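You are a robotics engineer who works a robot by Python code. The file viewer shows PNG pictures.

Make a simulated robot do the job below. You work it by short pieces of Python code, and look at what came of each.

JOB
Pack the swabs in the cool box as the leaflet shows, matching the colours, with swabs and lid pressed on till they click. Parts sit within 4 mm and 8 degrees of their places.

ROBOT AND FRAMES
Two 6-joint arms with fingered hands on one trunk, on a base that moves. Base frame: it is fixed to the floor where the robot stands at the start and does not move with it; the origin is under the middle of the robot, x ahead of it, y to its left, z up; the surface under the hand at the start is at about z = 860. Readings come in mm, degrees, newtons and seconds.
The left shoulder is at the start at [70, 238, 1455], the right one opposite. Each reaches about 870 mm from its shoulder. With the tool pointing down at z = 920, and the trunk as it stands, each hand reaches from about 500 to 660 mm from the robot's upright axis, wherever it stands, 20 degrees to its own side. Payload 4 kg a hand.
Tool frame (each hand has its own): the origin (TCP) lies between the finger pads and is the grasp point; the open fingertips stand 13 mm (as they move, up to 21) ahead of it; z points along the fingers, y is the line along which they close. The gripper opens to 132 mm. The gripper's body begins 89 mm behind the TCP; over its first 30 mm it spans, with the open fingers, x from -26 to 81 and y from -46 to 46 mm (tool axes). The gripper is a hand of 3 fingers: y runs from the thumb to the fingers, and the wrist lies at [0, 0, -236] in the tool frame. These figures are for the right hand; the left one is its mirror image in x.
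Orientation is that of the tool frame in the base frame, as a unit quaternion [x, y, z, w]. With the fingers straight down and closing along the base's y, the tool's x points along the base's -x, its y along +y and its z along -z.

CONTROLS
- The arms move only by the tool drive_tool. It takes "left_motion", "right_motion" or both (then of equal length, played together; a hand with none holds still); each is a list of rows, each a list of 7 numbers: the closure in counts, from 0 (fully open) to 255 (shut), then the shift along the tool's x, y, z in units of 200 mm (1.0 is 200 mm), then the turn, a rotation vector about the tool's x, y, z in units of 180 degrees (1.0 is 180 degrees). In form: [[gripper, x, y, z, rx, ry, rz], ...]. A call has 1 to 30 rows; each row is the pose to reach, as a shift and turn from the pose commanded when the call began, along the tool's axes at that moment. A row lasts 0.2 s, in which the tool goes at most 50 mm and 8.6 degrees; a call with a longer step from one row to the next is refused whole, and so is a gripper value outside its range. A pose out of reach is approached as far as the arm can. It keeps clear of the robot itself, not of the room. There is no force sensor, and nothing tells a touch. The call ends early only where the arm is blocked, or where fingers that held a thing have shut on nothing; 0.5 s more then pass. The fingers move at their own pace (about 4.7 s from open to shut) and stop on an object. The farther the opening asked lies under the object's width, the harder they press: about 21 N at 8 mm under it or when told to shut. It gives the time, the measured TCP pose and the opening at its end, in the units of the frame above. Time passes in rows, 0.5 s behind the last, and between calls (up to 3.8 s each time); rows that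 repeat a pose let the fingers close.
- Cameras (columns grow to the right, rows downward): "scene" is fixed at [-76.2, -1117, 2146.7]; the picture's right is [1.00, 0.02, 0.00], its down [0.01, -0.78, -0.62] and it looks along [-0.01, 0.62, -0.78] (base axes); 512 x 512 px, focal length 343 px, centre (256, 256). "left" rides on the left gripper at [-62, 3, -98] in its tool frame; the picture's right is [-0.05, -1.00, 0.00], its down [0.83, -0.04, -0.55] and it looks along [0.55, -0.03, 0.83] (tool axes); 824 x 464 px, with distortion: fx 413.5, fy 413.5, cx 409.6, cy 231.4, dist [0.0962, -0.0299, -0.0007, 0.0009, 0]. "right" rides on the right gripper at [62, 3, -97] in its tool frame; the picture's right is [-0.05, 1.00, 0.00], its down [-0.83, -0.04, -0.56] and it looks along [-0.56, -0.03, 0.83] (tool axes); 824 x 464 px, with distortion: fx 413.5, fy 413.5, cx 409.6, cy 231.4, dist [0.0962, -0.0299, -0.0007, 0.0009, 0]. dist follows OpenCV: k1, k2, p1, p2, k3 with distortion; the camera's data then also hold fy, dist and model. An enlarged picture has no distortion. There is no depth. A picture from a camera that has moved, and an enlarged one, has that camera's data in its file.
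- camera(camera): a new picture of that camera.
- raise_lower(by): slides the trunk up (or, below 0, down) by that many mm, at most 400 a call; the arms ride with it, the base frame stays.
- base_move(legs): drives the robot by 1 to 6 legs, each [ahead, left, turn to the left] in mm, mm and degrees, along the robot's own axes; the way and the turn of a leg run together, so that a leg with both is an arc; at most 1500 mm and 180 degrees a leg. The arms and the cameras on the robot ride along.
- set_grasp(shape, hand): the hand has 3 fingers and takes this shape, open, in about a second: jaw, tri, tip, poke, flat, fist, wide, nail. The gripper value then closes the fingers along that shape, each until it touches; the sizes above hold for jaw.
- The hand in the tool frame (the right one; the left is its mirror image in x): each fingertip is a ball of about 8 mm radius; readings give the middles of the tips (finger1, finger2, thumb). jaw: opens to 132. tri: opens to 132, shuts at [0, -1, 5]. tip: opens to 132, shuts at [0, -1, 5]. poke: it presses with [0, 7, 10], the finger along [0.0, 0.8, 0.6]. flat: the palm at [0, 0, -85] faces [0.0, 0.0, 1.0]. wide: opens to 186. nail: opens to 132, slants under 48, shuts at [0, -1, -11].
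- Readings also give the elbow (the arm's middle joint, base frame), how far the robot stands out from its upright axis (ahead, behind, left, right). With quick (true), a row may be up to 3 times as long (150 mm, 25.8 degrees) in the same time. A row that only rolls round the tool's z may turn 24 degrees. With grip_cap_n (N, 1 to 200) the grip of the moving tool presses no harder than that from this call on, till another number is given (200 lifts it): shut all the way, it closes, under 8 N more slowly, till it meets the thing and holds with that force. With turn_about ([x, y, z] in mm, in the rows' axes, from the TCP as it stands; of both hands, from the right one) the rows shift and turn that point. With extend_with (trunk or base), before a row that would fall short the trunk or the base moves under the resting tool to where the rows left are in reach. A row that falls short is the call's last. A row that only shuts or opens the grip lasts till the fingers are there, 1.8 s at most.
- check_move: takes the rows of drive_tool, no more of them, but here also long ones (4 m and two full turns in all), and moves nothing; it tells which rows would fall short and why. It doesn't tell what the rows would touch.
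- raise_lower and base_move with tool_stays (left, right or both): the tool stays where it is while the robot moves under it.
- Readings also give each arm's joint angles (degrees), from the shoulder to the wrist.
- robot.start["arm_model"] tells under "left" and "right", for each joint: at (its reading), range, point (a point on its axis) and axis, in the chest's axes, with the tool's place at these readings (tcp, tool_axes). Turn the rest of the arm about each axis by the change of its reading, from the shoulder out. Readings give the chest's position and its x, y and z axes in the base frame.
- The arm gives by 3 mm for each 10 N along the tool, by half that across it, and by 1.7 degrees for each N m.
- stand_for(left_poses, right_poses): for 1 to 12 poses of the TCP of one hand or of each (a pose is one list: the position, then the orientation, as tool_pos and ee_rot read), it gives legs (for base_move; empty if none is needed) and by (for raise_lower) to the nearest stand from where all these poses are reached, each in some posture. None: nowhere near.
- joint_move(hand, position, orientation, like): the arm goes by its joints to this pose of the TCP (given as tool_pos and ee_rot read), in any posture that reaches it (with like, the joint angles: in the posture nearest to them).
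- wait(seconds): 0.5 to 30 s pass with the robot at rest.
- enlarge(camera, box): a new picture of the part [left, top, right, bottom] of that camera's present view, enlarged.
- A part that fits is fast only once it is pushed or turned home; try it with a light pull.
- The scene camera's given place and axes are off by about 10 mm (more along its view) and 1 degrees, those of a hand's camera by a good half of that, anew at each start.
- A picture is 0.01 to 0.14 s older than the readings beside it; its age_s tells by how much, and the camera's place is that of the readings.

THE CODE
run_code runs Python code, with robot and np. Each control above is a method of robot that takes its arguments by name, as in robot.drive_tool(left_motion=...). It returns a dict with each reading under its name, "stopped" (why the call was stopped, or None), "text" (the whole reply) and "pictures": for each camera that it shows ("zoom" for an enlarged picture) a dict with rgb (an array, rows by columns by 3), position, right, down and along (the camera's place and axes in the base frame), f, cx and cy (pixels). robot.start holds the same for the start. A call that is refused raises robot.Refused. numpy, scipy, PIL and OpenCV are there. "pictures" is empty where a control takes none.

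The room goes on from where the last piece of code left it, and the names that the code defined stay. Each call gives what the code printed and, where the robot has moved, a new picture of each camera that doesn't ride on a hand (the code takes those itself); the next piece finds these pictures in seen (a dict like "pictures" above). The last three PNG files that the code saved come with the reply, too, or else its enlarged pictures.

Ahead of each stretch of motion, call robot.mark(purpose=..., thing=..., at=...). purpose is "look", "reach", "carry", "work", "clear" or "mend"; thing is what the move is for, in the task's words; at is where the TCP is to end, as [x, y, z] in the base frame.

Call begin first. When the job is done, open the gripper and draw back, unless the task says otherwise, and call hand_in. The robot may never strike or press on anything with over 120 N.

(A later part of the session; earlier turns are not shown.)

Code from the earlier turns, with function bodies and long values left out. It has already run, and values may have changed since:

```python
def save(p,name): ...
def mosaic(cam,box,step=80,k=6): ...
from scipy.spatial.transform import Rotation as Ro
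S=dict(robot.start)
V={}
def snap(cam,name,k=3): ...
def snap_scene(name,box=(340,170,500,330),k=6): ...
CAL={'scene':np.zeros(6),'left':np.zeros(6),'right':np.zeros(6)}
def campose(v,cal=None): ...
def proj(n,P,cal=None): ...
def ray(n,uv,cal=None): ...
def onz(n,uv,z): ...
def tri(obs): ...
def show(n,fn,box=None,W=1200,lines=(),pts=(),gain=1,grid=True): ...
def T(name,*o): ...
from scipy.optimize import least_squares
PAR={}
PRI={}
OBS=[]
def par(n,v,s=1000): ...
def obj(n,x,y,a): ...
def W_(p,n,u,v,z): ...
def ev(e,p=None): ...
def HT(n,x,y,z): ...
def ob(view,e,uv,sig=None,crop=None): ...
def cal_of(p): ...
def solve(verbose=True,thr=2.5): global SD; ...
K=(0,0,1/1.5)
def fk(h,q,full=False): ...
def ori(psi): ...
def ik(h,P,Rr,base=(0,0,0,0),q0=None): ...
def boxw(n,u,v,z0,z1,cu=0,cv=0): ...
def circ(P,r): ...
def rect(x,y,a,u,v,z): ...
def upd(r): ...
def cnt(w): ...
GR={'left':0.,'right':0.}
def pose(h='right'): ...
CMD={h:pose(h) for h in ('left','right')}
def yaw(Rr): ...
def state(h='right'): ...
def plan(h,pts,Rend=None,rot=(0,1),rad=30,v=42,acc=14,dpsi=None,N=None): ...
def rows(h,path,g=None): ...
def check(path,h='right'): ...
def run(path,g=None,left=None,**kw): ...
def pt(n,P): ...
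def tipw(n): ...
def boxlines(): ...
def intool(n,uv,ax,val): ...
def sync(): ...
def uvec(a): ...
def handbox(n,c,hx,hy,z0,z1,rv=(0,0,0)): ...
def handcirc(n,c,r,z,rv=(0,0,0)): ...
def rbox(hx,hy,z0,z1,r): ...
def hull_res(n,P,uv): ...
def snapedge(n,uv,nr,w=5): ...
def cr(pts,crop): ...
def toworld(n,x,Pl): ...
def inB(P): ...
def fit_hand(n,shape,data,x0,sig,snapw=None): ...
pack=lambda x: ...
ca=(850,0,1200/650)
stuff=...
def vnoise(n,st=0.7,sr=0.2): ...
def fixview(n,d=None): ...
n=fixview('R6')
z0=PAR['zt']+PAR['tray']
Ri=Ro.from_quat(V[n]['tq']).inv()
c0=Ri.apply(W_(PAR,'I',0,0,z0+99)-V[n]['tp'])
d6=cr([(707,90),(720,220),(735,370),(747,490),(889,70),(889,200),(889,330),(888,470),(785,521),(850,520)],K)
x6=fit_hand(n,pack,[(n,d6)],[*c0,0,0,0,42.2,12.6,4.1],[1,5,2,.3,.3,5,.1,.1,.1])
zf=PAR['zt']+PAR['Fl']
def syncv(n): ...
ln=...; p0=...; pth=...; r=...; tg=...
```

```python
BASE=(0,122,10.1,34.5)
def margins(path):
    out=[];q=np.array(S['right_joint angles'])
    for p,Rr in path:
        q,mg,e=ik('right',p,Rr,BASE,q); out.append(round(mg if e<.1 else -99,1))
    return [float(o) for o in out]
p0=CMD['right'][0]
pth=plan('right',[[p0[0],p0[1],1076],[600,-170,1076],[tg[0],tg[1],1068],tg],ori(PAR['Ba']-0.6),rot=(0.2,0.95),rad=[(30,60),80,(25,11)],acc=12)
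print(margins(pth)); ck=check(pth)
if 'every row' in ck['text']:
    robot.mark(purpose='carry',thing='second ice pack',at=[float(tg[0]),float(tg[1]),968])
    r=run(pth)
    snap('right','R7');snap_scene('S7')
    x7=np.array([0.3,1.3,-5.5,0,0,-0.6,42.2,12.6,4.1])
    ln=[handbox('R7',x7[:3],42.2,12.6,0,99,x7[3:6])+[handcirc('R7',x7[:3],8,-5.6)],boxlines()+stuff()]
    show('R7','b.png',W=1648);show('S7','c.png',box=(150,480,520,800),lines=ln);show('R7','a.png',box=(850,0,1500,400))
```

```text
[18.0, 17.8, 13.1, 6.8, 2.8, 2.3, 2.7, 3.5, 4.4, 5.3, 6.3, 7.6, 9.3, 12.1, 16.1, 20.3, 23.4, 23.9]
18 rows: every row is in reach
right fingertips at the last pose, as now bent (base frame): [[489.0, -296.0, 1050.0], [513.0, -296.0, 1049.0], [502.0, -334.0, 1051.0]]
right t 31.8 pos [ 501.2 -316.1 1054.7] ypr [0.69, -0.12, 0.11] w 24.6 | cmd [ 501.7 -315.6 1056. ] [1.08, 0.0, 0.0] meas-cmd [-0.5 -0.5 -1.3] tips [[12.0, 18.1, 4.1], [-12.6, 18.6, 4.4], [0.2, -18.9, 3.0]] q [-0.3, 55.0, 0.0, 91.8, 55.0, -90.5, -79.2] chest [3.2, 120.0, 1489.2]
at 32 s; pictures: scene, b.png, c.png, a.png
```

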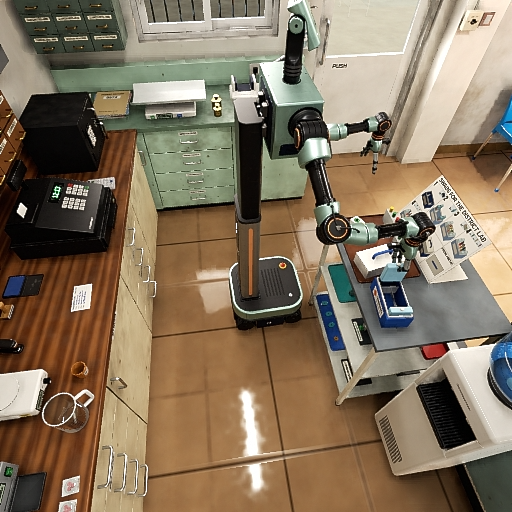

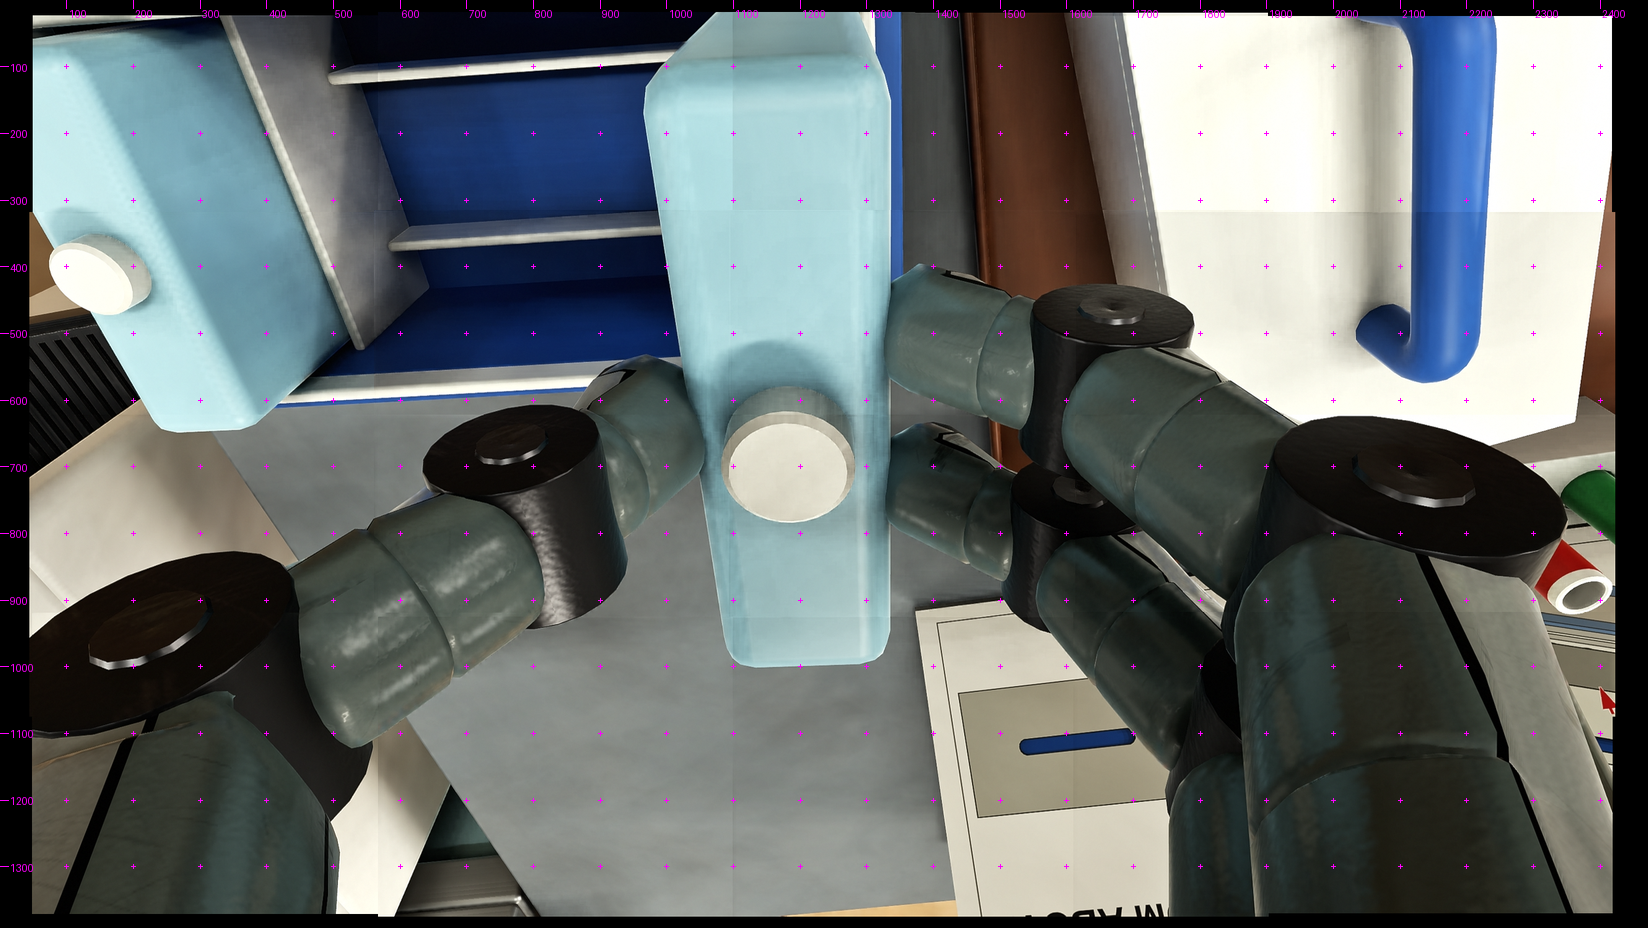

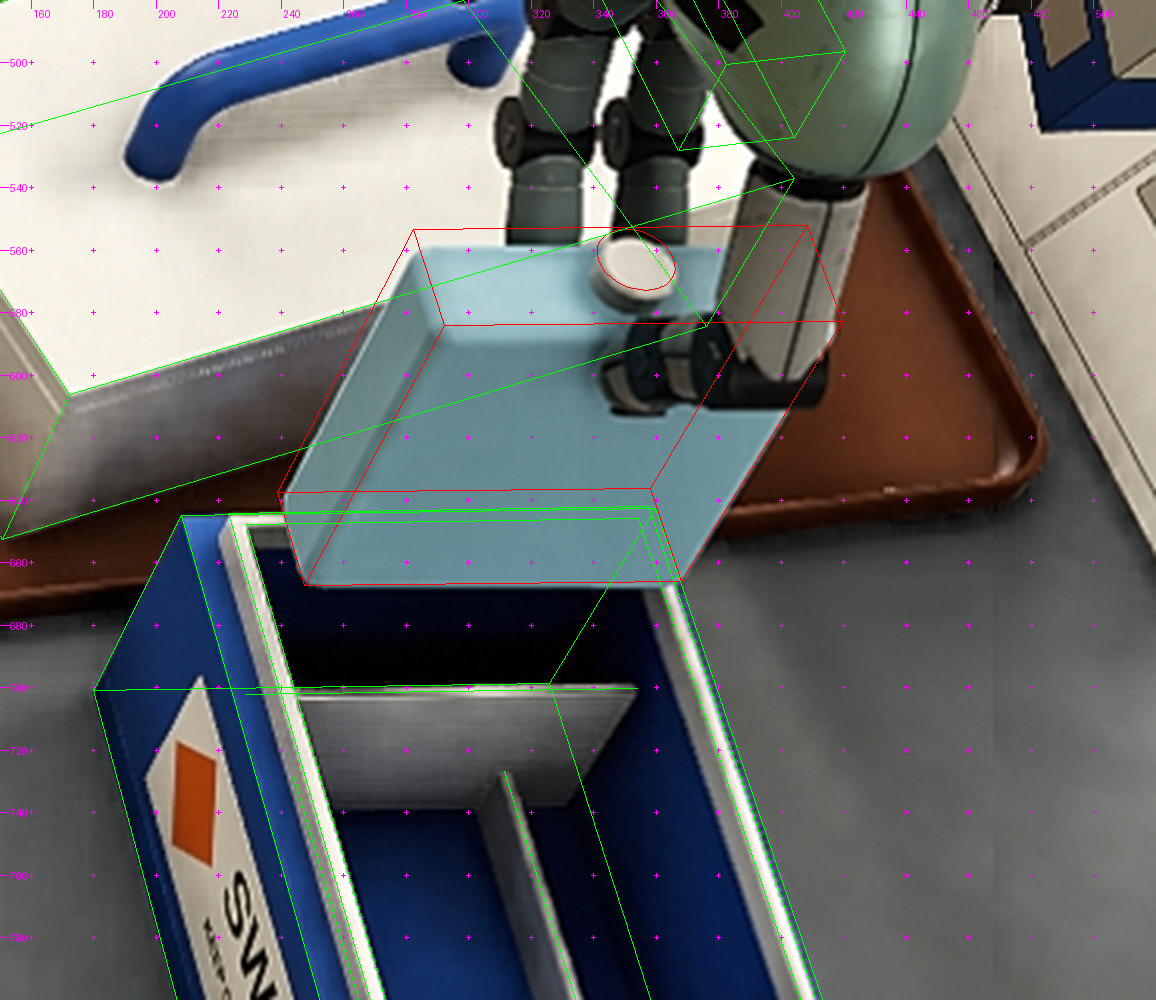

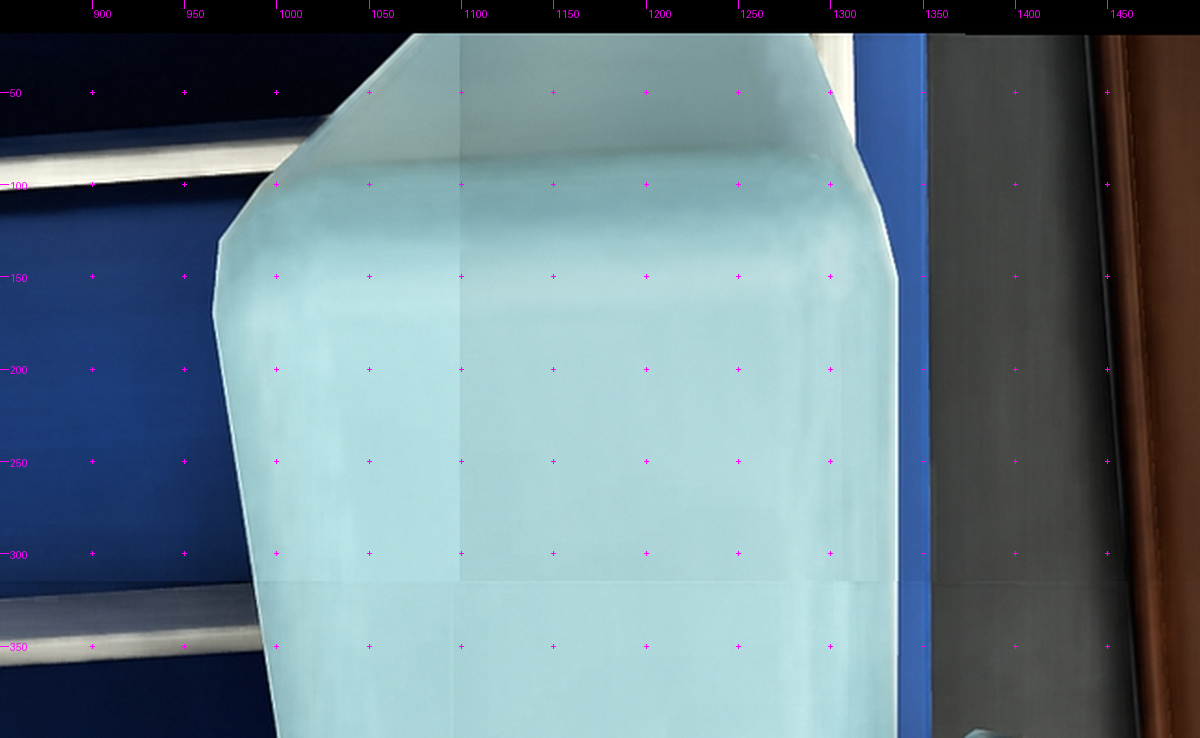

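```python
LOBS=[]
def obl(view,e1,e2,uv,sig=None,crop=None):
    uv=np.array(uv,float)
    if crop: uv=uv/crop[2]+np.array(crop[:2])
    LOBS.append((view,e1,e2,uv,sig or (0.6 if V[view]['cam']=='scene' else 1.5)))
def solve(verbose=True,thr=2.5,only=None):
    names=[n for n in PAR if only is None or any(n.startswith(o) for o in only)]; x0=np.array([PAR[n] for n in names]); m=np.array([PRI[n][0] for n in names]); s=np.array([PRI[n][1] for n in names])
    ALL=[(o[0],o[1]) for o in OBS]+[(o[0],o[1]) for o in LOBS]+[(o[0],o[2]) for o in LOBS]; n1=len(OBS);n2=len(LOBS)
    views=sorted({o[0] for o in ALL}); idx={v:[i for i,o in enumerate(ALL) if o[0]==v] for v in views}
    UV=np.array([o[2] for o in OBS]); SG=np.array([o[3] for o in OBS])[:,None]; LU=np.array([o[3] for o in LOBS]).reshape(-1,2); LS=np.array([o[4] for o in LOBS])
    ex=sorted({o[1] for o in ALL}); ei=[ex.index(o[1]) for o in ALL]
    def res(x):
        p=dict(PAR); p.update(zip(names,x)); cal=cal_of(p); P=np.array([ev(e,p) for e in ex])[ei]; out=np.zeros((len(ALL),2))
        for v in views:
            c2=dict(cal)
            if v+'_0' in p: c2[V[v]['cam']]=cal[V[v]['cam']]+np.array([p[f'{v}_{i}'] for i in range(6)])
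            out[idx[v]]=proj(v,P[idx[v]],c2)
        a,b=out[n1:n1+n2],out[n1+n2:]; d=(b-a)/np.linalg.norm(b-a,axis=1)[:,None]; q=LU-a
        return np.r_[((out[:n1]-UV)/SG).ravel(),(q[:,0]*d[:,1]-q[:,1]*d[:,0])/LS,(x-m)/s]
    r=least_squares(res,x0,loss='soft_l1',f_scale=2.0,x_scale='jac')
    PAR.update(zip(names,map(float,r.x))); CAL.update(cal_of(PAR))
    SD.update(zip(names,np.sqrt(np.diag(np.linalg.pinv(r.jac.T@r.jac)))))
    e=r.fun[:2*n1].reshape(-1,2); print('rms',np.sqrt((e**2).mean()))
    for o,x in zip(OBS,e):
        if np.linalg.norm(x)>thr: print('  big',o[0],o[1],x*o[3])
    for o,x in zip(LOBS,r.fun[2*n1:2*n1+n2]):
        if abs(x)>2: print('  bigline',o[0],o[1],o[2],round(x*o[4],1))
    if verbose: print(', '.join(f'{n}={PAR[n]:.1f}±{SD[n]:.1f}' for n in names if '_' not in n))
vnoise('R7')
for e,uv in [("W('B',Ru-Rt,-Pv,zt+Ph)",(360,349)),("W('B',Lu,-Pv+1.2,zt+Lh)",(389,246)),("W('B',-Lu,-Pv+1.2,zt+Lh)",(329,79)),("W('B',Ru-Rt,-Pv+1.2,zt+Fl)",(429,288)),("W('E',Du,Dv,zt+tray+Dh)",(1575,422)),("[lf1_x,lf1_y,lf1_z]",(915,611)),("W('T',0,0,zt+tray+Tt)",(1584,595))]: ob('R7',e,uv,crop=K)
for uv in [(927,45),(932,715)]: obl('R7',"W('B',-Bu,Bv,zt+Bh)","W('B',Bu,Bv,zt+Bh)",uv,crop=ca)
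for uv in [(290,406),(580,391)]: obl('R7',"W('B',Bu,-Bv,zt+Bh)","W('B',Bu,Bv,zt+Bh)",uv,crop=K)
for uv in [(343,40),(349,90)]: obl('R4',"W('B',-Bu,-Bv,zt+Bh)","W('B',Bu,-Bv,zt+Bh)",uv,crop=ca)
for uv in [(190,899),(730,881)]: obl('R4',"W('B',Bu,-Bv,zt+Bh)","W('B',Bu,Bv,zt+Bh)",uv,crop=(1700,0,1000/600))
solve(); n=fixview('R7')
d7=np.vstack([cr([(265,180),(340,107),(407,42),(219,245),(214,318),(276,730),(878,203),(848,125),(815,45),(898,290),(897,720)],ca),cr([(720,600),(890,610),(770,667),(850,664)],K)])
s7=cr([(360,335),(300,455),(292,545),(380,588),(630,587),(720,520),(770,440),(450,247),(700,248)],(150,480,1000/320))
x7=fit_hand(n,pack,[(n,d7),('S7',s7)],[0.5,1,-6,0,0,-.6,42.2,12.63,4.1],[5,5,5,5,5,5,.1,.05,.1])
def rep(n,x,h=99):
    print(inB(toworld(n,x,[[0,0,0],[0,0,h],[x[6],x[7],h],[-x[6],x[7],h],[x[6],-x[7],h],[-x[6],-x[7],h]])), np.round(yaw(Ro.from_quat(V[n]['tq'])*Ro.from_rotvec(np.radians(x[3:6]))),2))
rep(n,x7)
```

```text
rms 0.5533253762634518
  big S0 W('S',-Su,-Sv,zt+tray+Sh) [-2.5  0.2]
  big R4 W('B',Ru-Rt,Rv-Rt,zt+Rh) [ 7.  -1.2]
scene0=6.1±3.5, scene1=1.9±3.1, scene2=-8.2±3.9, scene3=-0.9±0.1, scene4=0.8±0.1, scene5=0.2±0.1, left0=5.7±1.1, left1=-0.6±1.1, left2=4.0±1.2, left3=0.3±0.2, left4=0.4±0.2, left5=0.2±0.2, right0=3.9±0.7, right1=3.6±0.6, right2=8.8±1.0, right3=0.2±0.1, right4=0.0±0.1, right5=-0.5±0.1, zt=862.9±1.1, tray=4.7±0.6, Bx=503.4±0.7, By=-390.9±0.7, Ba=1.7±0.1, Bu=54.7±0.2, Bv=99.5±0.3, Bh=74.2±0.6, Ru=48.2±0.2, Rv=93.2±0.3, Rh=83.9±0.5, Rt=3.3±0.2, Pv=60.5±0.3, Ph=58.8±0.6, Lu=24.4±0.2, Lh=26.3±0.7, Dx=495.4±0.6, Dy=-141.2±0.6, Da=19.3±0.1, Du=99.2±0.3, Dv=54.6±0.2, Dh=60.5±0.3, Kx=452.7±0.8, Ky=26.1±0.8, Ka=34.6±0.2, Ku=21.7±0.2, Kv=57.6±0.2, Kh=59.0±0.3, Kp=35.8±0.2, Sx=611.1±0.7, Sy=67.0±0.8, Sa=8.3±0.2, Su=13.6±0.1, Sv=55.4±0.2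, Sh=75.1±0.4, Sp=35.8±0.2, St=100.8±0.4, Tx=631.8±0.5, Ty=-75.5±0.6, Ta=8.2±0.2, Tu=15.6±0.2, Tv=55.5±0.2, Th=35.2±0.4, Tp=35.8±0.2, Tt=83.3±0.4, Ix=572.0±0.7, Iy=22.7±0.7, Ia=11.0±1.0, Jx=654.9±0.4, Jy=-175.1±0.5, Ja=7.5±1.0, Ic=104.7±0.4, Ex=505.9±0.5, Ey=-168.9±0.6, Ea=19.3±0.2, Hu=45.0±1000.0, Hh=22.0±1000.0, Fl=10.4±0.8
R7 corrected tcp [ 500.7 -316.7 1055.1] shift [-0.5 -0.6  0.4] ypr [0.7, -0.01, 0.09]
R7c x [-0.28, 1.74, -2.97, 0.31, 0.34, -0.15, 42.62, 12.74, 4.0] sd [0.3, 0.06, 0.45, 0.13, 0.16, 0.09, 0.22, 0.07, 0.13] 
 res [ 0.7  0.3  0.1 -0.5  0.2  0.3 -1.4  2.1  0.9  0.1  0.2 -0.   1.   0.4  0.2 -0.3 -0.5  0.1  1.2  1.4  2.5  2.5 -2.1 -2.4]
[[  -0.2   75.9 1058. ]
 [  -0.7   75.6  959. ]
 [ -43.1   88.9  959.2]
 [  42.1   87.7  958.8]
 [ -43.5   63.5  959.3]
 [  41.7   62.2  958.9]] [ 0.8  0.3 -0.2]
at 32 s; pictures: none, as the robot has not moved
```

```python
x7=fit_hand(n,pack,[(n,d7)],[0.5,1,-6,0,0.2,-.6,42.2,12.63,4.1],[5,5,5,5,.3,5,.05,.05,.05]); rep(n,x7)
syncv(n); p0,Rc=CMD['right']; foot=inB(toworld(n,x7,[0,0,99])); eu,evv=uvec(PAR['Ba']),uvec(PAR['Ba']+90)
dy=PAR['Ba']-yaw(Rc*Ro.from_rotvec(np.radians(x7[3:6])))[0]
at=lambda u,v,z:p0+(u-foot[0])*eu+(v-foot[1])*evv+[0,0,z-foot[2]]
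print(foot,dy)
assert abs(foot[1]-75.5)<1.2
r=run(plan('right',[at(0,74.8,950),at(0,74.8,942),at(0,76.0,929),at(0,76.0,917)],Ro.from_euler('z',dy,degrees=True)*Rc,rot=(0,0.3),v=10,acc=6,rad=3))
if not r['stopped'] and (pose()[0]-CMD['right'][0])[2]<2.0:
    r=run(plan('right',[at(0,75.5,872.3)],v=18,acc=8))
snap_scene('S8'); zf=PAR['zt']+PAR['Fl']
show('S8','c.png',box=(150,560,520,960),lines=[boxw('B',42.2,12.6,zf+74,zf+99,0,75.5)+[circ(W_(PAR,'B',0,75.5,zf+PAR['Ic']),8)],boxlines()])
```

```text
R7c x [0.36, 1.83, -4.08, 0.18, 0.38, -0.2, 42.2, 12.62, 4.1] sd [0.12, 0.05, 0.18, 0.11, 0.14, 0.08, 0.05, 0.04, 0.05] 
 res [ 0.4  0.2  0.2 -0.7 -0.3  0.1 -1.5  1.5 -0.2 -0.  -0.1  0.3  0.4  0.2 -0.1]
[[  -0.8   76.  1059.2]
 [  -1.4   75.9  960.2]
 [ -43.5   89.1  960.4]
 [  40.9   87.9  959.9]
 [ -43.8   63.9  960.4]
 [  40.6   62.7  959.9]] [ 0.9  0.4 -0.1]
[ -1.4  75.9 960.2] 0.8028921501545561
right t 33.7 pos [ 503.6 -315.2 1012.3] ypr [1.83, -0.23, 0.11] w 24.6 | cmd [ 502.1 -316.5 1011.9] [1.5, -0.01, 0.09] meas-cmd [1.5 1.3 0.4] tips [[12.0, 18.1, 4.1], [-12.6, 18.6, 4.4], [0.2, -18.9, 3.0]] q [0.9, 48.8, 0.0, 86.0, 49.0, -87.9, -84.8] chest [3.0, 120.1, 1489.2]
right t 35.1 pos [ 504.  -315.8  966.6] ypr [1.83, -0.23, 0.11] w 24.5 | cmd [ 502.2 -317.   967.2] [1.5, -0.01, 0.09] meas-cmd [ 1.8  1.2 -0.6] tips [[12.0, 18.1, 4.1], [-12.6, 18.6, 4.4], [0.2, -18.9, 3.0]] q [2.4, 43.2, 0.0, 79.0, 43.7, -84.0, -89.3] chest [2.0, 121.0, 1487.5]
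at 35 s; pictures: scene, c.png
```

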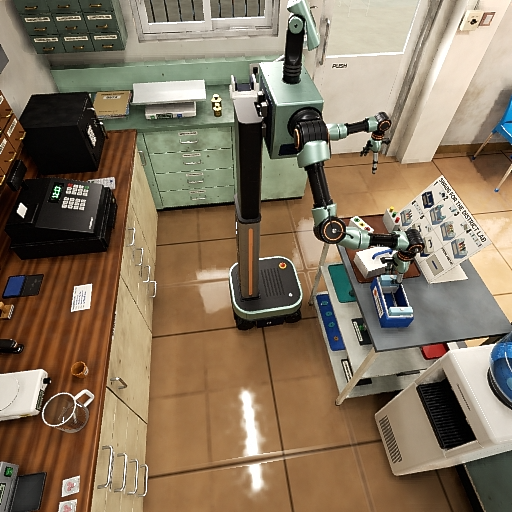

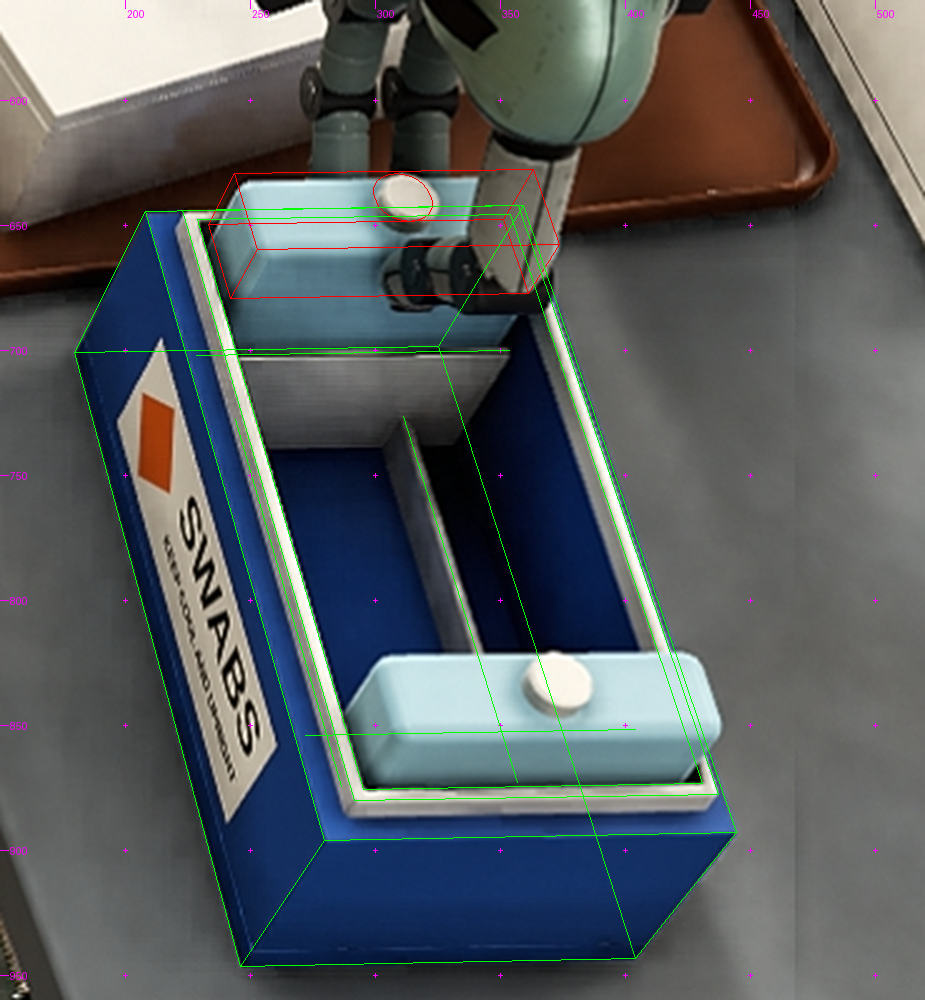

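```python
def totool(n,P): return Ro.from_quat(V[n]['tq']).inv().apply(np.asarray(P)-V[n]['tp'])
c7=(150,480,1000/320); c2_=(380,330,1000/300)
for nm,a,b in [('f1',(1112,309),(507,133)),('f2',(1078,490),(615,133))]:
    X,e=tri([('R7c',cr([a],K)[0]),('S7',cr([b],c7)[0])]); print(nm,totool('R7c',X),e)
for h in (8,9,10,11):
    print(h,[intool('R7',np.array(uv)*1.5,0,x) for uv,x in [((1112,309),12+h),((1078,490),-12+h),((1413,473),13+h),((510,443),h),((148,627),h+1)]])
    print(h,[intool('R2',np.array(uv)*1.5,0,x) for uv,x in [((1237,310),12+h),((1195,493),-12+h),((1555,490),13+h),((400,448),h),((30,650),h+1)]])
fixview('R2')
for uv,x in [((625,445),-21),((722,345),-22),((228,432),-9),((212,353),-10)]:
    p_,d_=ray('S2',cr([uv],c2_)[0]); Ri=Ro.from_quat(V['R2c']['tq']).inv(); p_=Ri.apply(p_-V['R2c']['tp']); d_=Ri.apply(d_); print(p_+d_*(x-p_[0])/d_[0])
for uv in [(128,103),(232,142)]: print(onz('R6c',np.array(uv)*1.5,PAR['zt']+PAR['tray']+PAR['Kh']))
zk=PAR['zt']+PAR['tray']+PAR['Kh']
show('R6c','a.png',box=(80,20,900,640),lines=[[circ(W_(PAR,'K',0,k*PAR['Kp'],zk),rr) for k in(-1,0) for rr in (9,16)]+boxw('K',PAR['Ku'],PAR['Kv'],zk-59,zk)])
zk=PAR['zt']+PAR['tray']+PAR['Tt']; fixview('L0')
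show('L0c','b.png',box=(1700,200,2420,600),lines=[[circ(W_(PAR,'T',0,k*PAR['Tp'],zk),rr) for k in(1,0) for rr in (6,8)]+[circ(W_(PAR,'T',0,k*PAR['Tp'],zk-PAR['Tt']+PAR['Th']),9) for k in(1,0)]])
```

```text
f1 [18.4 36.8 -9.3] [0.3 0.3]
f2 [-4.8 36.4 -9.5] [0.4 0.4]
8 [array([ 20. ,  35.7, -12.4]), array([ -4.,  36., -10.]), array([ 21. ,  46.7, -43.8]), array([  8. , -27.6, -14.6]), array([  9. , -47.7, -42.6])]
8 [array([ 20. ,  48. , -12.8]), array([ -4. ,  49. , -11.6]), array([ 21. ,  55.1, -46.6]), array([  8. , -42.7, -14.2]), array([  9. , -59.5, -45.2])]
9 [array([ 21. ,  34.9, -14.7]), array([ -3. ,  35.5, -11.4]), array([ 22. ,  45.5, -45.2]), array([  9. , -26.9, -16.3]), array([ 10. , -46.4, -43.7])]
9 [array([ 21. ,  46.9, -15.1]), array([ -3. ,  48.3, -13. ]), array([ 22. ,  53.8, -47.9]), array([  9. , -41.7, -15.8]), array([ 10. , -58. , -46.2])]
10 [array([ 22. ,  34.1, -17. ]), array([ -2. ,  35.1, -12.7]), array([ 23. ,  44.3, -46.6]), array([ 10. , -26.1, -17.9]), array([ 11. , -45.2, -44.7])]
10 [array([ 22. ,  45.7, -17.3]), array([ -2. ,  47.6, -14.3]), array([ 23. ,  52.4, -49.2]), array([ 10. , -40.6, -17.4]), array([ 11. , -56.6, -47.2])]
11 [array([ 23. ,  33.3, -19.3]), array([ -1. ,  34.6, -14.1]), array([ 24. ,  43.2, -48. ]), array([ 11. , -25.3, -19.5]), array([ 12. , -43.9, -45.8])]
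11 [array([ 23. ,  44.6, -19.5]), array([ -1. ,  46.9, -15.7]), array([ 24. ,  51. , -50.5]), array([ 11. , -39.6, -19.1]), array([ 12. , -55.2, -48.2])]
R2 corrected tcp [ 649.4 -180.1 1007. ] shift [ 0.1 -0.1 -0.4] ypr [-82.22, 0.32, 0.2]
[-21.   45.  -18.8]
[-22.   51.1 -52.4]
[ -9.  -39.9 -21.6]
[-10.  -55.5 -51.6]
[443.9  28.6 926.6]
[461.2  24.3 926.6]
L0 corrected tcp [619.2  49.1 985. ] shift [-0.3 -0.2 -0.7] ypr [-0.06, 0.02, 0.12]
at 35 s; pictures: a.png, b.png
```

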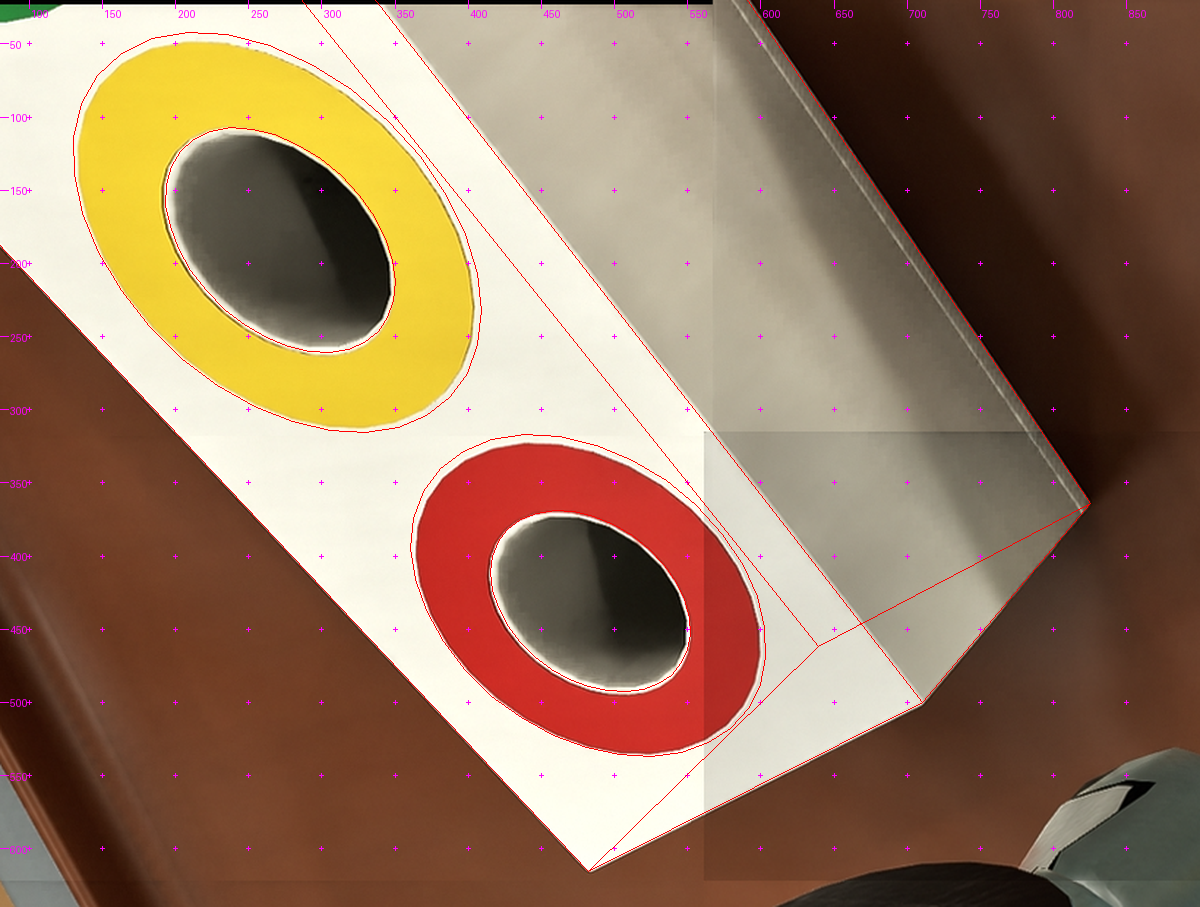

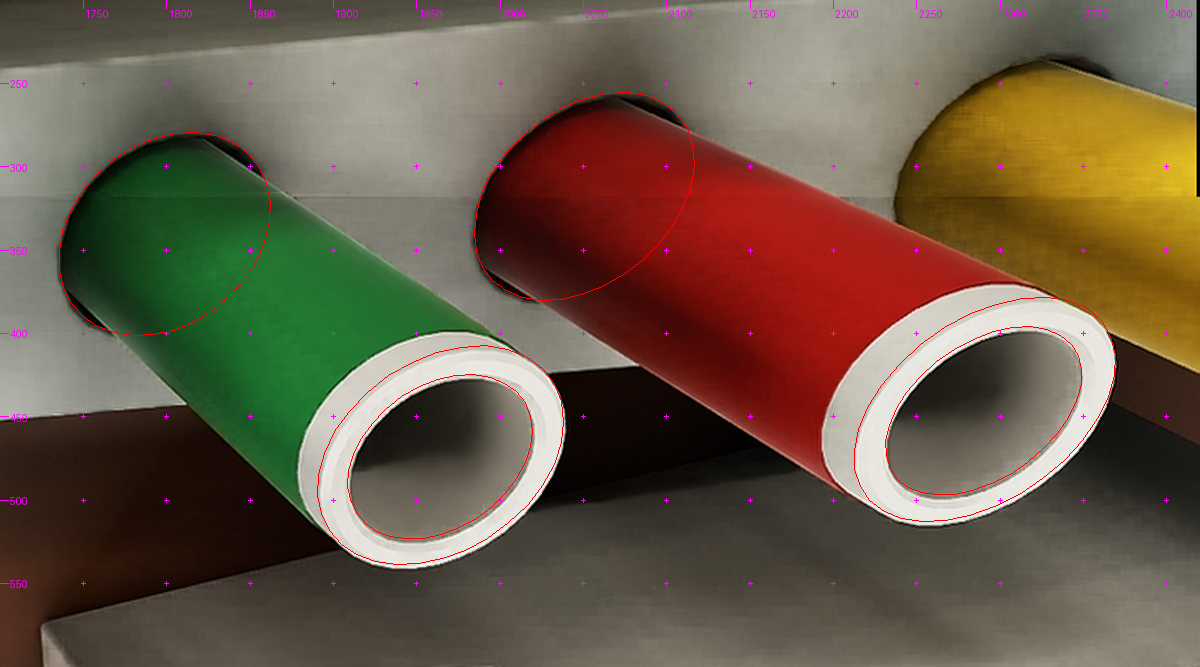

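```python
sync(); p0,Rc=CMD['right']
zk=PAR['zt']+PAR['tray']+PAR['Kh']
robot.mark(purpose='clear',thing='second ice pack',at=[float(p0[0]),float(p0[1]),1008])
pth=plan('right',[[p0[0],p0[1],1008]],v=25,acc=12)
r=run([CMD['right']]+pth,[cnt(36)]+[cnt(58)]*len(pth))
tg=np.array([PAR['Kx'],PAR['Ky'],zk+36])-1.5*uvec(PAR['Ka']+180)
dps=(PAR['Ka']-270)-yaw(CMD['right'][1])[0]
pth=plan('right',[[490,-100,1012],[tg[0],tg[1],995],tg],ori(PAR['Ka']-270),dpsi=dps,rad=[60,(40,25)],acc=30)
print(len(pth),margins(pth)); ck=check(pth)
if 'every row' in ck['text']:
    robot.mark(purpose='reach',thing='rack',at=[float(tg[0]),float(tg[1]),928])
    r=run(pth)
    snap('right','R9');snap_scene('S9')
    def rackl(): return [circ(W_(PAR,'K',0,k*PAR['Kp'],zk),9) for k in(-1,0,1)]+boxw('K',PAR['Ku'],PAR['Kv'],zk-59,zk)
    ln=[rackl(),boxlines()+stuff()]
    show('R9','b.png',W=1648,lines=ln);show('S9','c.png',W=960,lines=ln)
```

```text
right t 37.4 pos [ 503.7 -315.  1006.5] ypr [1.83, -0.23, 0.11] w 57.5 | cmd [ 504.  -315.8 1008. ] [1.83, -0.23, 0.11] meas-cmd [-0.3  0.8 -1.5] tips [[11.8, 35.8, 4.8], [-12.0, 36.6, 5.0], [0.6, -36.8, 3.8]] q [0.8, 48.4, 0.0, 85.7, 48.5, -87.5, -85.0] chest [2.6, 120.7, 1489.1]
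31 [26.7, 25.2, 23.7, 22.3, 20.9, 19.6, 18.3, 17.1, 15.9, 14.8, 13.7, 12.7, 11.8, 10.9, 10.2, 9.5, 8.9, 8.4, 7.9, 7.6, 7.4, 7.3, 7.3, 7.4, 7.7, 8.1, 8.7, 9.8, 11.3, 10.9, 11.1]
Traceback (most recent call last):
  File "code30", line 10, in <module>
    print(len(pth),margins(pth)); ck=check(pth)
                                     ~~~~~^^^^^
  File "code13", line 44, in check
    r=robot.check_move(**{h+'_motion':rows(h,path)}); print(len(path),'rows:',r['text'][:600]); return r
Refused: the rows must be a list of 1 to 30 entries
at 37 s; pictures: scene
```

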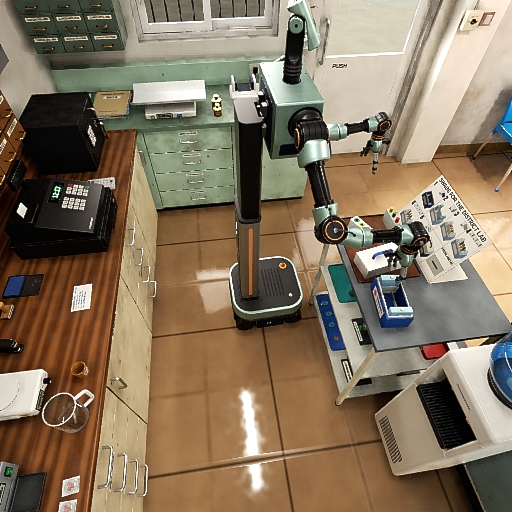

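```python
pth=plan('right',[[490,-100,1012],[tg[0],tg[1],995],tg],ori(PAR['Ka']-270),dpsi=dps,rad=[60,(40,25)],acc=30,N=30)
print(max(np.degrees((a[1].inv()*b[1]).magnitude()) for a,b in zip(pth,pth[1:]))); ck=check(pth)
def rackl(): return [circ(W_(PAR,'K',0,k*PAR['Kp'],zk),9) for k in(-1,0,1)]+boxw('K',PAR['Ku'],PAR['Kv'],zk-59,zk)
if 'every row' in ck['text']:
    robot.mark(purpose='reach',thing='rack',at=[float(tg[0]),float(tg[1]),928])
    r=run(pth)
    snap('right','R9');snap_scene('S9')
    ln=[rackl(),boxlines()+stuff()]
    show('R9','b.png',W=1648,lines=ln);show('S9','c.png',W=960,lines=ln)
```

```text
8.307798045363475
30 rows: right hand would fall short: row 23, 24, 25, 26, 27, 28, 29, 30 (row 23: joint 6 at its end (1 is at the shoulder); short by 4.0 mm and 83.0 degrees; no clear posture reaches the last pose from here; it does with the base 71.0 mm ahead and 71.0 to the left; it does with the tool turned by [9.0, -12.0, 0.0] degrees about the base axes; with extend_with the robot looks for a place from which the rows are in reach)
right fingertips at the last pose, as now bent (base frame): [[431.0, -3.0, 957.0], [416.0, 17.0, 957.0], [484.0, 49.0, 959.0]]
at 37 s; pictures: scene
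```

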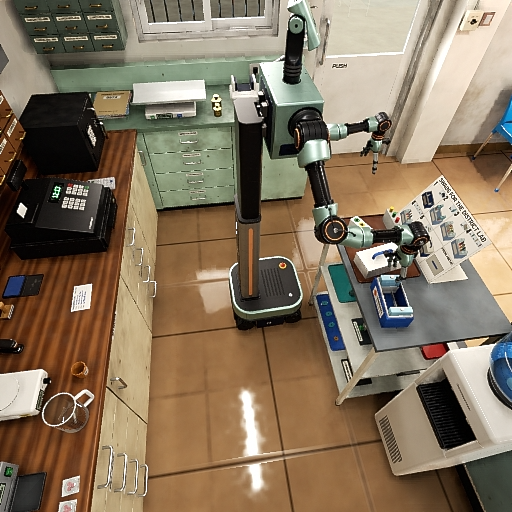

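```python
def rows(h,path,g=None):
    p0,Rc=CMD[h]; g=GR[h] if g is None else g
    g=list(g) if hasattr(g,'__len__') else [g]*len(path); out=[]; prev=np.zeros(3)
    for gg,(p,Rr) in zip(g,path):
        rv=(Rc.inv()*Rr).as_rotvec(); nn=np.linalg.norm(rv)
        if nn>1e-6:
            alt=rv*(1-2*np.pi/nn)
            if np.linalg.norm(alt-prev)<np.linalg.norm(rv-prev): rv=alt
        prev=rv; out.append([float(gg)]+[float(x) for x in Rc.inv().apply(p-p0)/200]+[float(x) for x in rv/np.pi])
    return out
print(ik('right',*pth[-1],BASE))
try: ck=check(pth)
except robot.Refused as e: print(e)
print(robot.stand_for(right_poses=[[float(x) for x in list(pth[-1][0])+list(pth[-1][1].as_quat())],[float(x) for x in [tg[0],tg[1],928]+list(pth[-1][1].as_quat())]])['text'])
```

```text
(array([  2.5, -11.9,   0. ,  96.5, -12. , -99. , 154.1]), np.float64(11.097369812332042), np.float64(4.180993803876097e-09))
30 rows: right hand would fall short: row 28, 29, 30 (row 28: the arm would meet the robot's body; short by 16.0 mm and 8.0 degrees; no clear posture reaches the last pose from here; it does with the base 71.0 mm ahead and 71.0 to the left; it does with the tool turned by [9.0, -12.0, 0.0] degrees about the base axes; with extend_with the robot looks for a place from which the rows are in reach)
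right fingertips at the last pose, as now bent (base frame): [[431.0, -3.0, 957.0], [416.0, 17.0, 957.0], [484.0, 49.0, 959.0]]
legs: [[0.0, 75.0, 0.0]]
by: 0.0
at 37 s; pictures: scene
```

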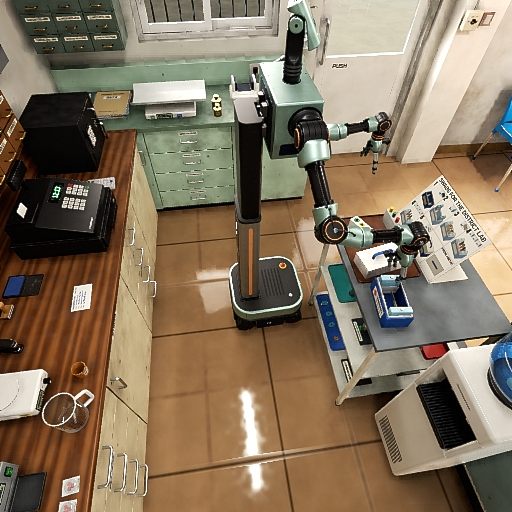

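```python
later={'K':([453.9,27,927],-235.4),'Kup':([453.9,27,1000],-235.4),'Kup2':([480,-20,1035],-215),'Kb':([503,-391,943],-88.3),'SY':([606,102.4,955],-82),'SYup':([606,102.4,1060],-82),'TY':([637,-111,940],-82),'G':([504.5,-427,940],-88.3),'lid':([506,-169,950],-160.7),'lidup':([506,-169,1060],-160.7)}
for sh in [(0,20),(0,35),(0,50),(0,65)]:
    d=sh[0]*uvec(10.1)+sh[1]*uvec(100.1); print(sh)
    for k_,(P,psi) in later.items():
        P=np.array(P)-d; pp=plan('right',[[520,-120,1010],P],ori(psi),dpsi=psi-yaw(CMD['right'][1])[0],N=10)
        t=robot.check_move(right_motion=rows('right',pp))['text'].split('\n')[0]
        print('  ',k_,ik('right',P,ori(psi),BASE)[0],t[:130])
```

```text
(0, 20)
   K [  2.4  -7.5   0.   90.9  -7.4 -93.4 155.4] every row is in reach
   Kup [   3.4   -9.2    0.   102.8   -9.5 -106.2  153.4] every row is in reach
   Kup2 [   8.1    1.3    0.   104.4    1.4 -112.6  135.5] every row is in reach
   Kb [ 10.8  45.5   0.   54.9  46.2 -76.1 -16.6] every row is in reach
   SY [ 37.4  -9.4   0.   45.3  -7.5 -83.3   8.8] every row is in reach
   SYup [  36.3  -11.2    0.    66.    -9.1 -102.8    6.7] every row is in reach
   TY [ 38.   12.3   0.   40.7   9.8 -79.6  -7.3] every row is in reach
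   G [ 17.3  45.9   0.   42.7  45.6 -73.4 -25. ] every row is in reach
   lid [  6.2  24.5   0.   84.9  24.4 -91.7  78.7] every row is in reach
   lidup [   8.2   32.5    0.   100.5   33.9 -107.1   86.7] every row is in reach
(0, 35)
   K [  2.4  -5.    0.   91.2  -4.9 -93.7 155.4] every row is in reach
   Kup [   3.5   -6.2    0.   103.1   -6.4 -106.7  154.1] every row is in reach
   Kup2 [   8.1    4.4    0.   104.3    4.8 -112.5  136.3] every row is in reach
   Kb [ 13.6  45.6   0.   50.   45.9 -75.2 -20. ] every row is in reach
   SY [ 36.9  -8.    0.   46.5  -6.3 -83.8   7.6] every row is in reach
   SYup [  36.    -9.4    0.    66.9   -7.8 -103.3    5.9] every row is in reach
   TY [ 39.   13.6   0.   38.4  10.8 -78.6  -8.8] every row is in reach
   G [ 22.1  45.7   0.   35.2  44.2 -71.9 -29.6] every row is in reach
   lid [  6.5  26.5   0.   83.4  26.3 -90.8  77.9] every row is in reach
   lidup [   8.    35.     0.    99.1   36.2 -105.6   86.2] every row is in reach
(0, 50)
   K [  2.4  -2.5   0.   91.4  -2.4 -93.9 155.4] every row is in reach
   Kup [   3.5   -3.1    0.   103.3   -3.2 -107.   154.8] every row is in reach
   Kup2 [   8.     7.6    0.   104.     8.2 -112.1  137.1] every row is in reach
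   Kb [ 17.   45.6   0.   44.4  45.3 -74.3 -23.7] every row is in reach
   SY [ 36.4  -6.4   0.   47.5  -5.1 -84.3   6.5] every row is in reach
   SYup [  35.8   -7.6    0.    67.6   -6.3 -103.7    5.1] every row is in reach
   TY [ 40.3  14.9   0.   35.6  11.6 -77.3 -10.3] every row is in reach
   G [ 29.8  45.2   0.   23.8  41.2 -69.1 -35.7] every row is in reach
   lid [  6.8  28.3   0.   81.8  28.1 -89.8  76.9] every row is in reach
   lidup [   7.9   37.4    0.    97.6   38.3 -104.1   85.5] every row is in reach
(0, 65)
   K [  2.4   0.    0.   91.4   0.1 -94.  155.5] every row is in reach
   Kup [   3.5    0.     0.   103.4    0.1 -107.1  155.5] every row is in reach
   Kup2 [   8.    10.7    0.   103.7   11.4 -111.5  137.8] every row is in reach
   Kb [ 21.4  45.5   0.   37.5  44.  -72.9 -27.9] every row is in reach
   SY [ 36.1  -4.9   0.   48.3  -3.9 -84.7   5.4] every row is in reach
   SYup [  35.6   -5.8    0.    68.1   -4.8 -104.     4.3] every row is in reach
   TY [ 42.   16.2   0.   32.2  12.4 -75.8 -12. ] every row is in reach
   G [ 38.6  45.1   0.   10.8  37.6 -64.  -41.8] right hand would fall short: row 10 (row 10: the arm is stretched; short by 5.0 mm and 1.0 degrees; the last pose is in reach with
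   lid [  7.2  30.    0.   80.1  29.8 -88.8  75.9] every row is in reach
   lidup [   7.9   39.5    0.    95.9   40.3 -102.6   84.7] every row is in reach
at 37 s; pictures: scene
```

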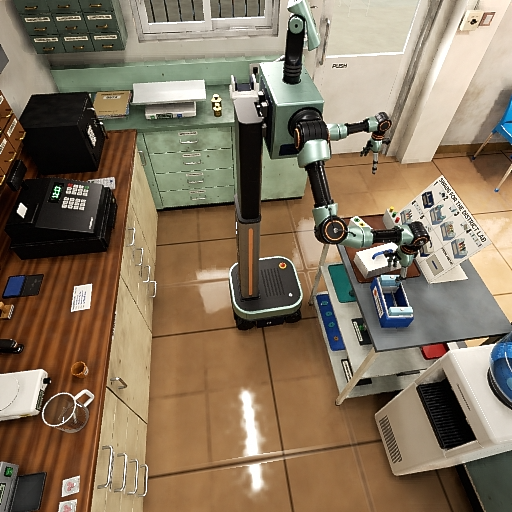

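```python
robot.mark(purpose='reach',thing='rack',at=[float(tg[0]),float(tg[1]),928])
upd(robot.base_move(legs=[[0,30,0]])); sync(); state(); print(S['robot x, y, heading'])
BASE=(S['chest position'][0]-3.3,S['chest position'][1]+.7,S['robot x, y, heading'][2],34.5)
dps=(PAR['Ka']-270)-yaw(CMD['right'][1])[0]
pth=plan('right',[[490,-100,1012],[tg[0],tg[1],992],tg],ori(PAR['Ka']-270),dpsi=dps,rad=[60,(40,25)],acc=30,N=30)
ck=check(pth)
if 'every row' in ck['text']:
    r=run(pth)
    snap('right','R9');snap_scene('S9')
    ln=[rackl(),boxlines()+stuff()]
    show('R9','b.png',W=1648,lines=ln);show('S9','c.png',W=960,lines=ln)
```

```text
right t 38.8 pos [ 497.  -282.7 1008. ] ypr [1.83, -0.34, -0.01] w 57.2 | cmd [ 497.  -282.7 1008. ] [1.83, -0.34, -0.01] meas-cmd [0. 0. 0.] tips [[11.8, 35.8, 4.8], [-12.0, 36.6, 5.0], [0.6, -36.8, 3.8]] q [0.8, 48.3, 0.0, 85.7, 48.5, -87.5, -85.0] chest [-4.5, 154.0, 1490.0]
[-5.7, 151.6, 10.0]
30 rows: every row is in reach
right fingertips at the last pose, as now bent (base frame): [[431.0, -5.0, 957.0], [417.0, 14.0, 957.0], [485.0, 46.0, 959.0]]
right t 46.0 pos [453.2  25.1 961.7] ypr [124.97, 0.05, -0.15] w 57.2 | cmd [453.9  27.  962.6] [124.63, 0.0, 0.0] meas-cmd [-0.7 -1.9 -0.9] tips [[11.8, 35.8, 4.8], [-12.0, 36.6, 5.0], [0.6, -36.8, 3.8]] q [2.1, -6.3, 0.0, 98.3, -6.3, -100.0, 154.3] chest [-3.0, 152.8, 1488.4]
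at 46 s; pictures: scene, b.png, c.png
```

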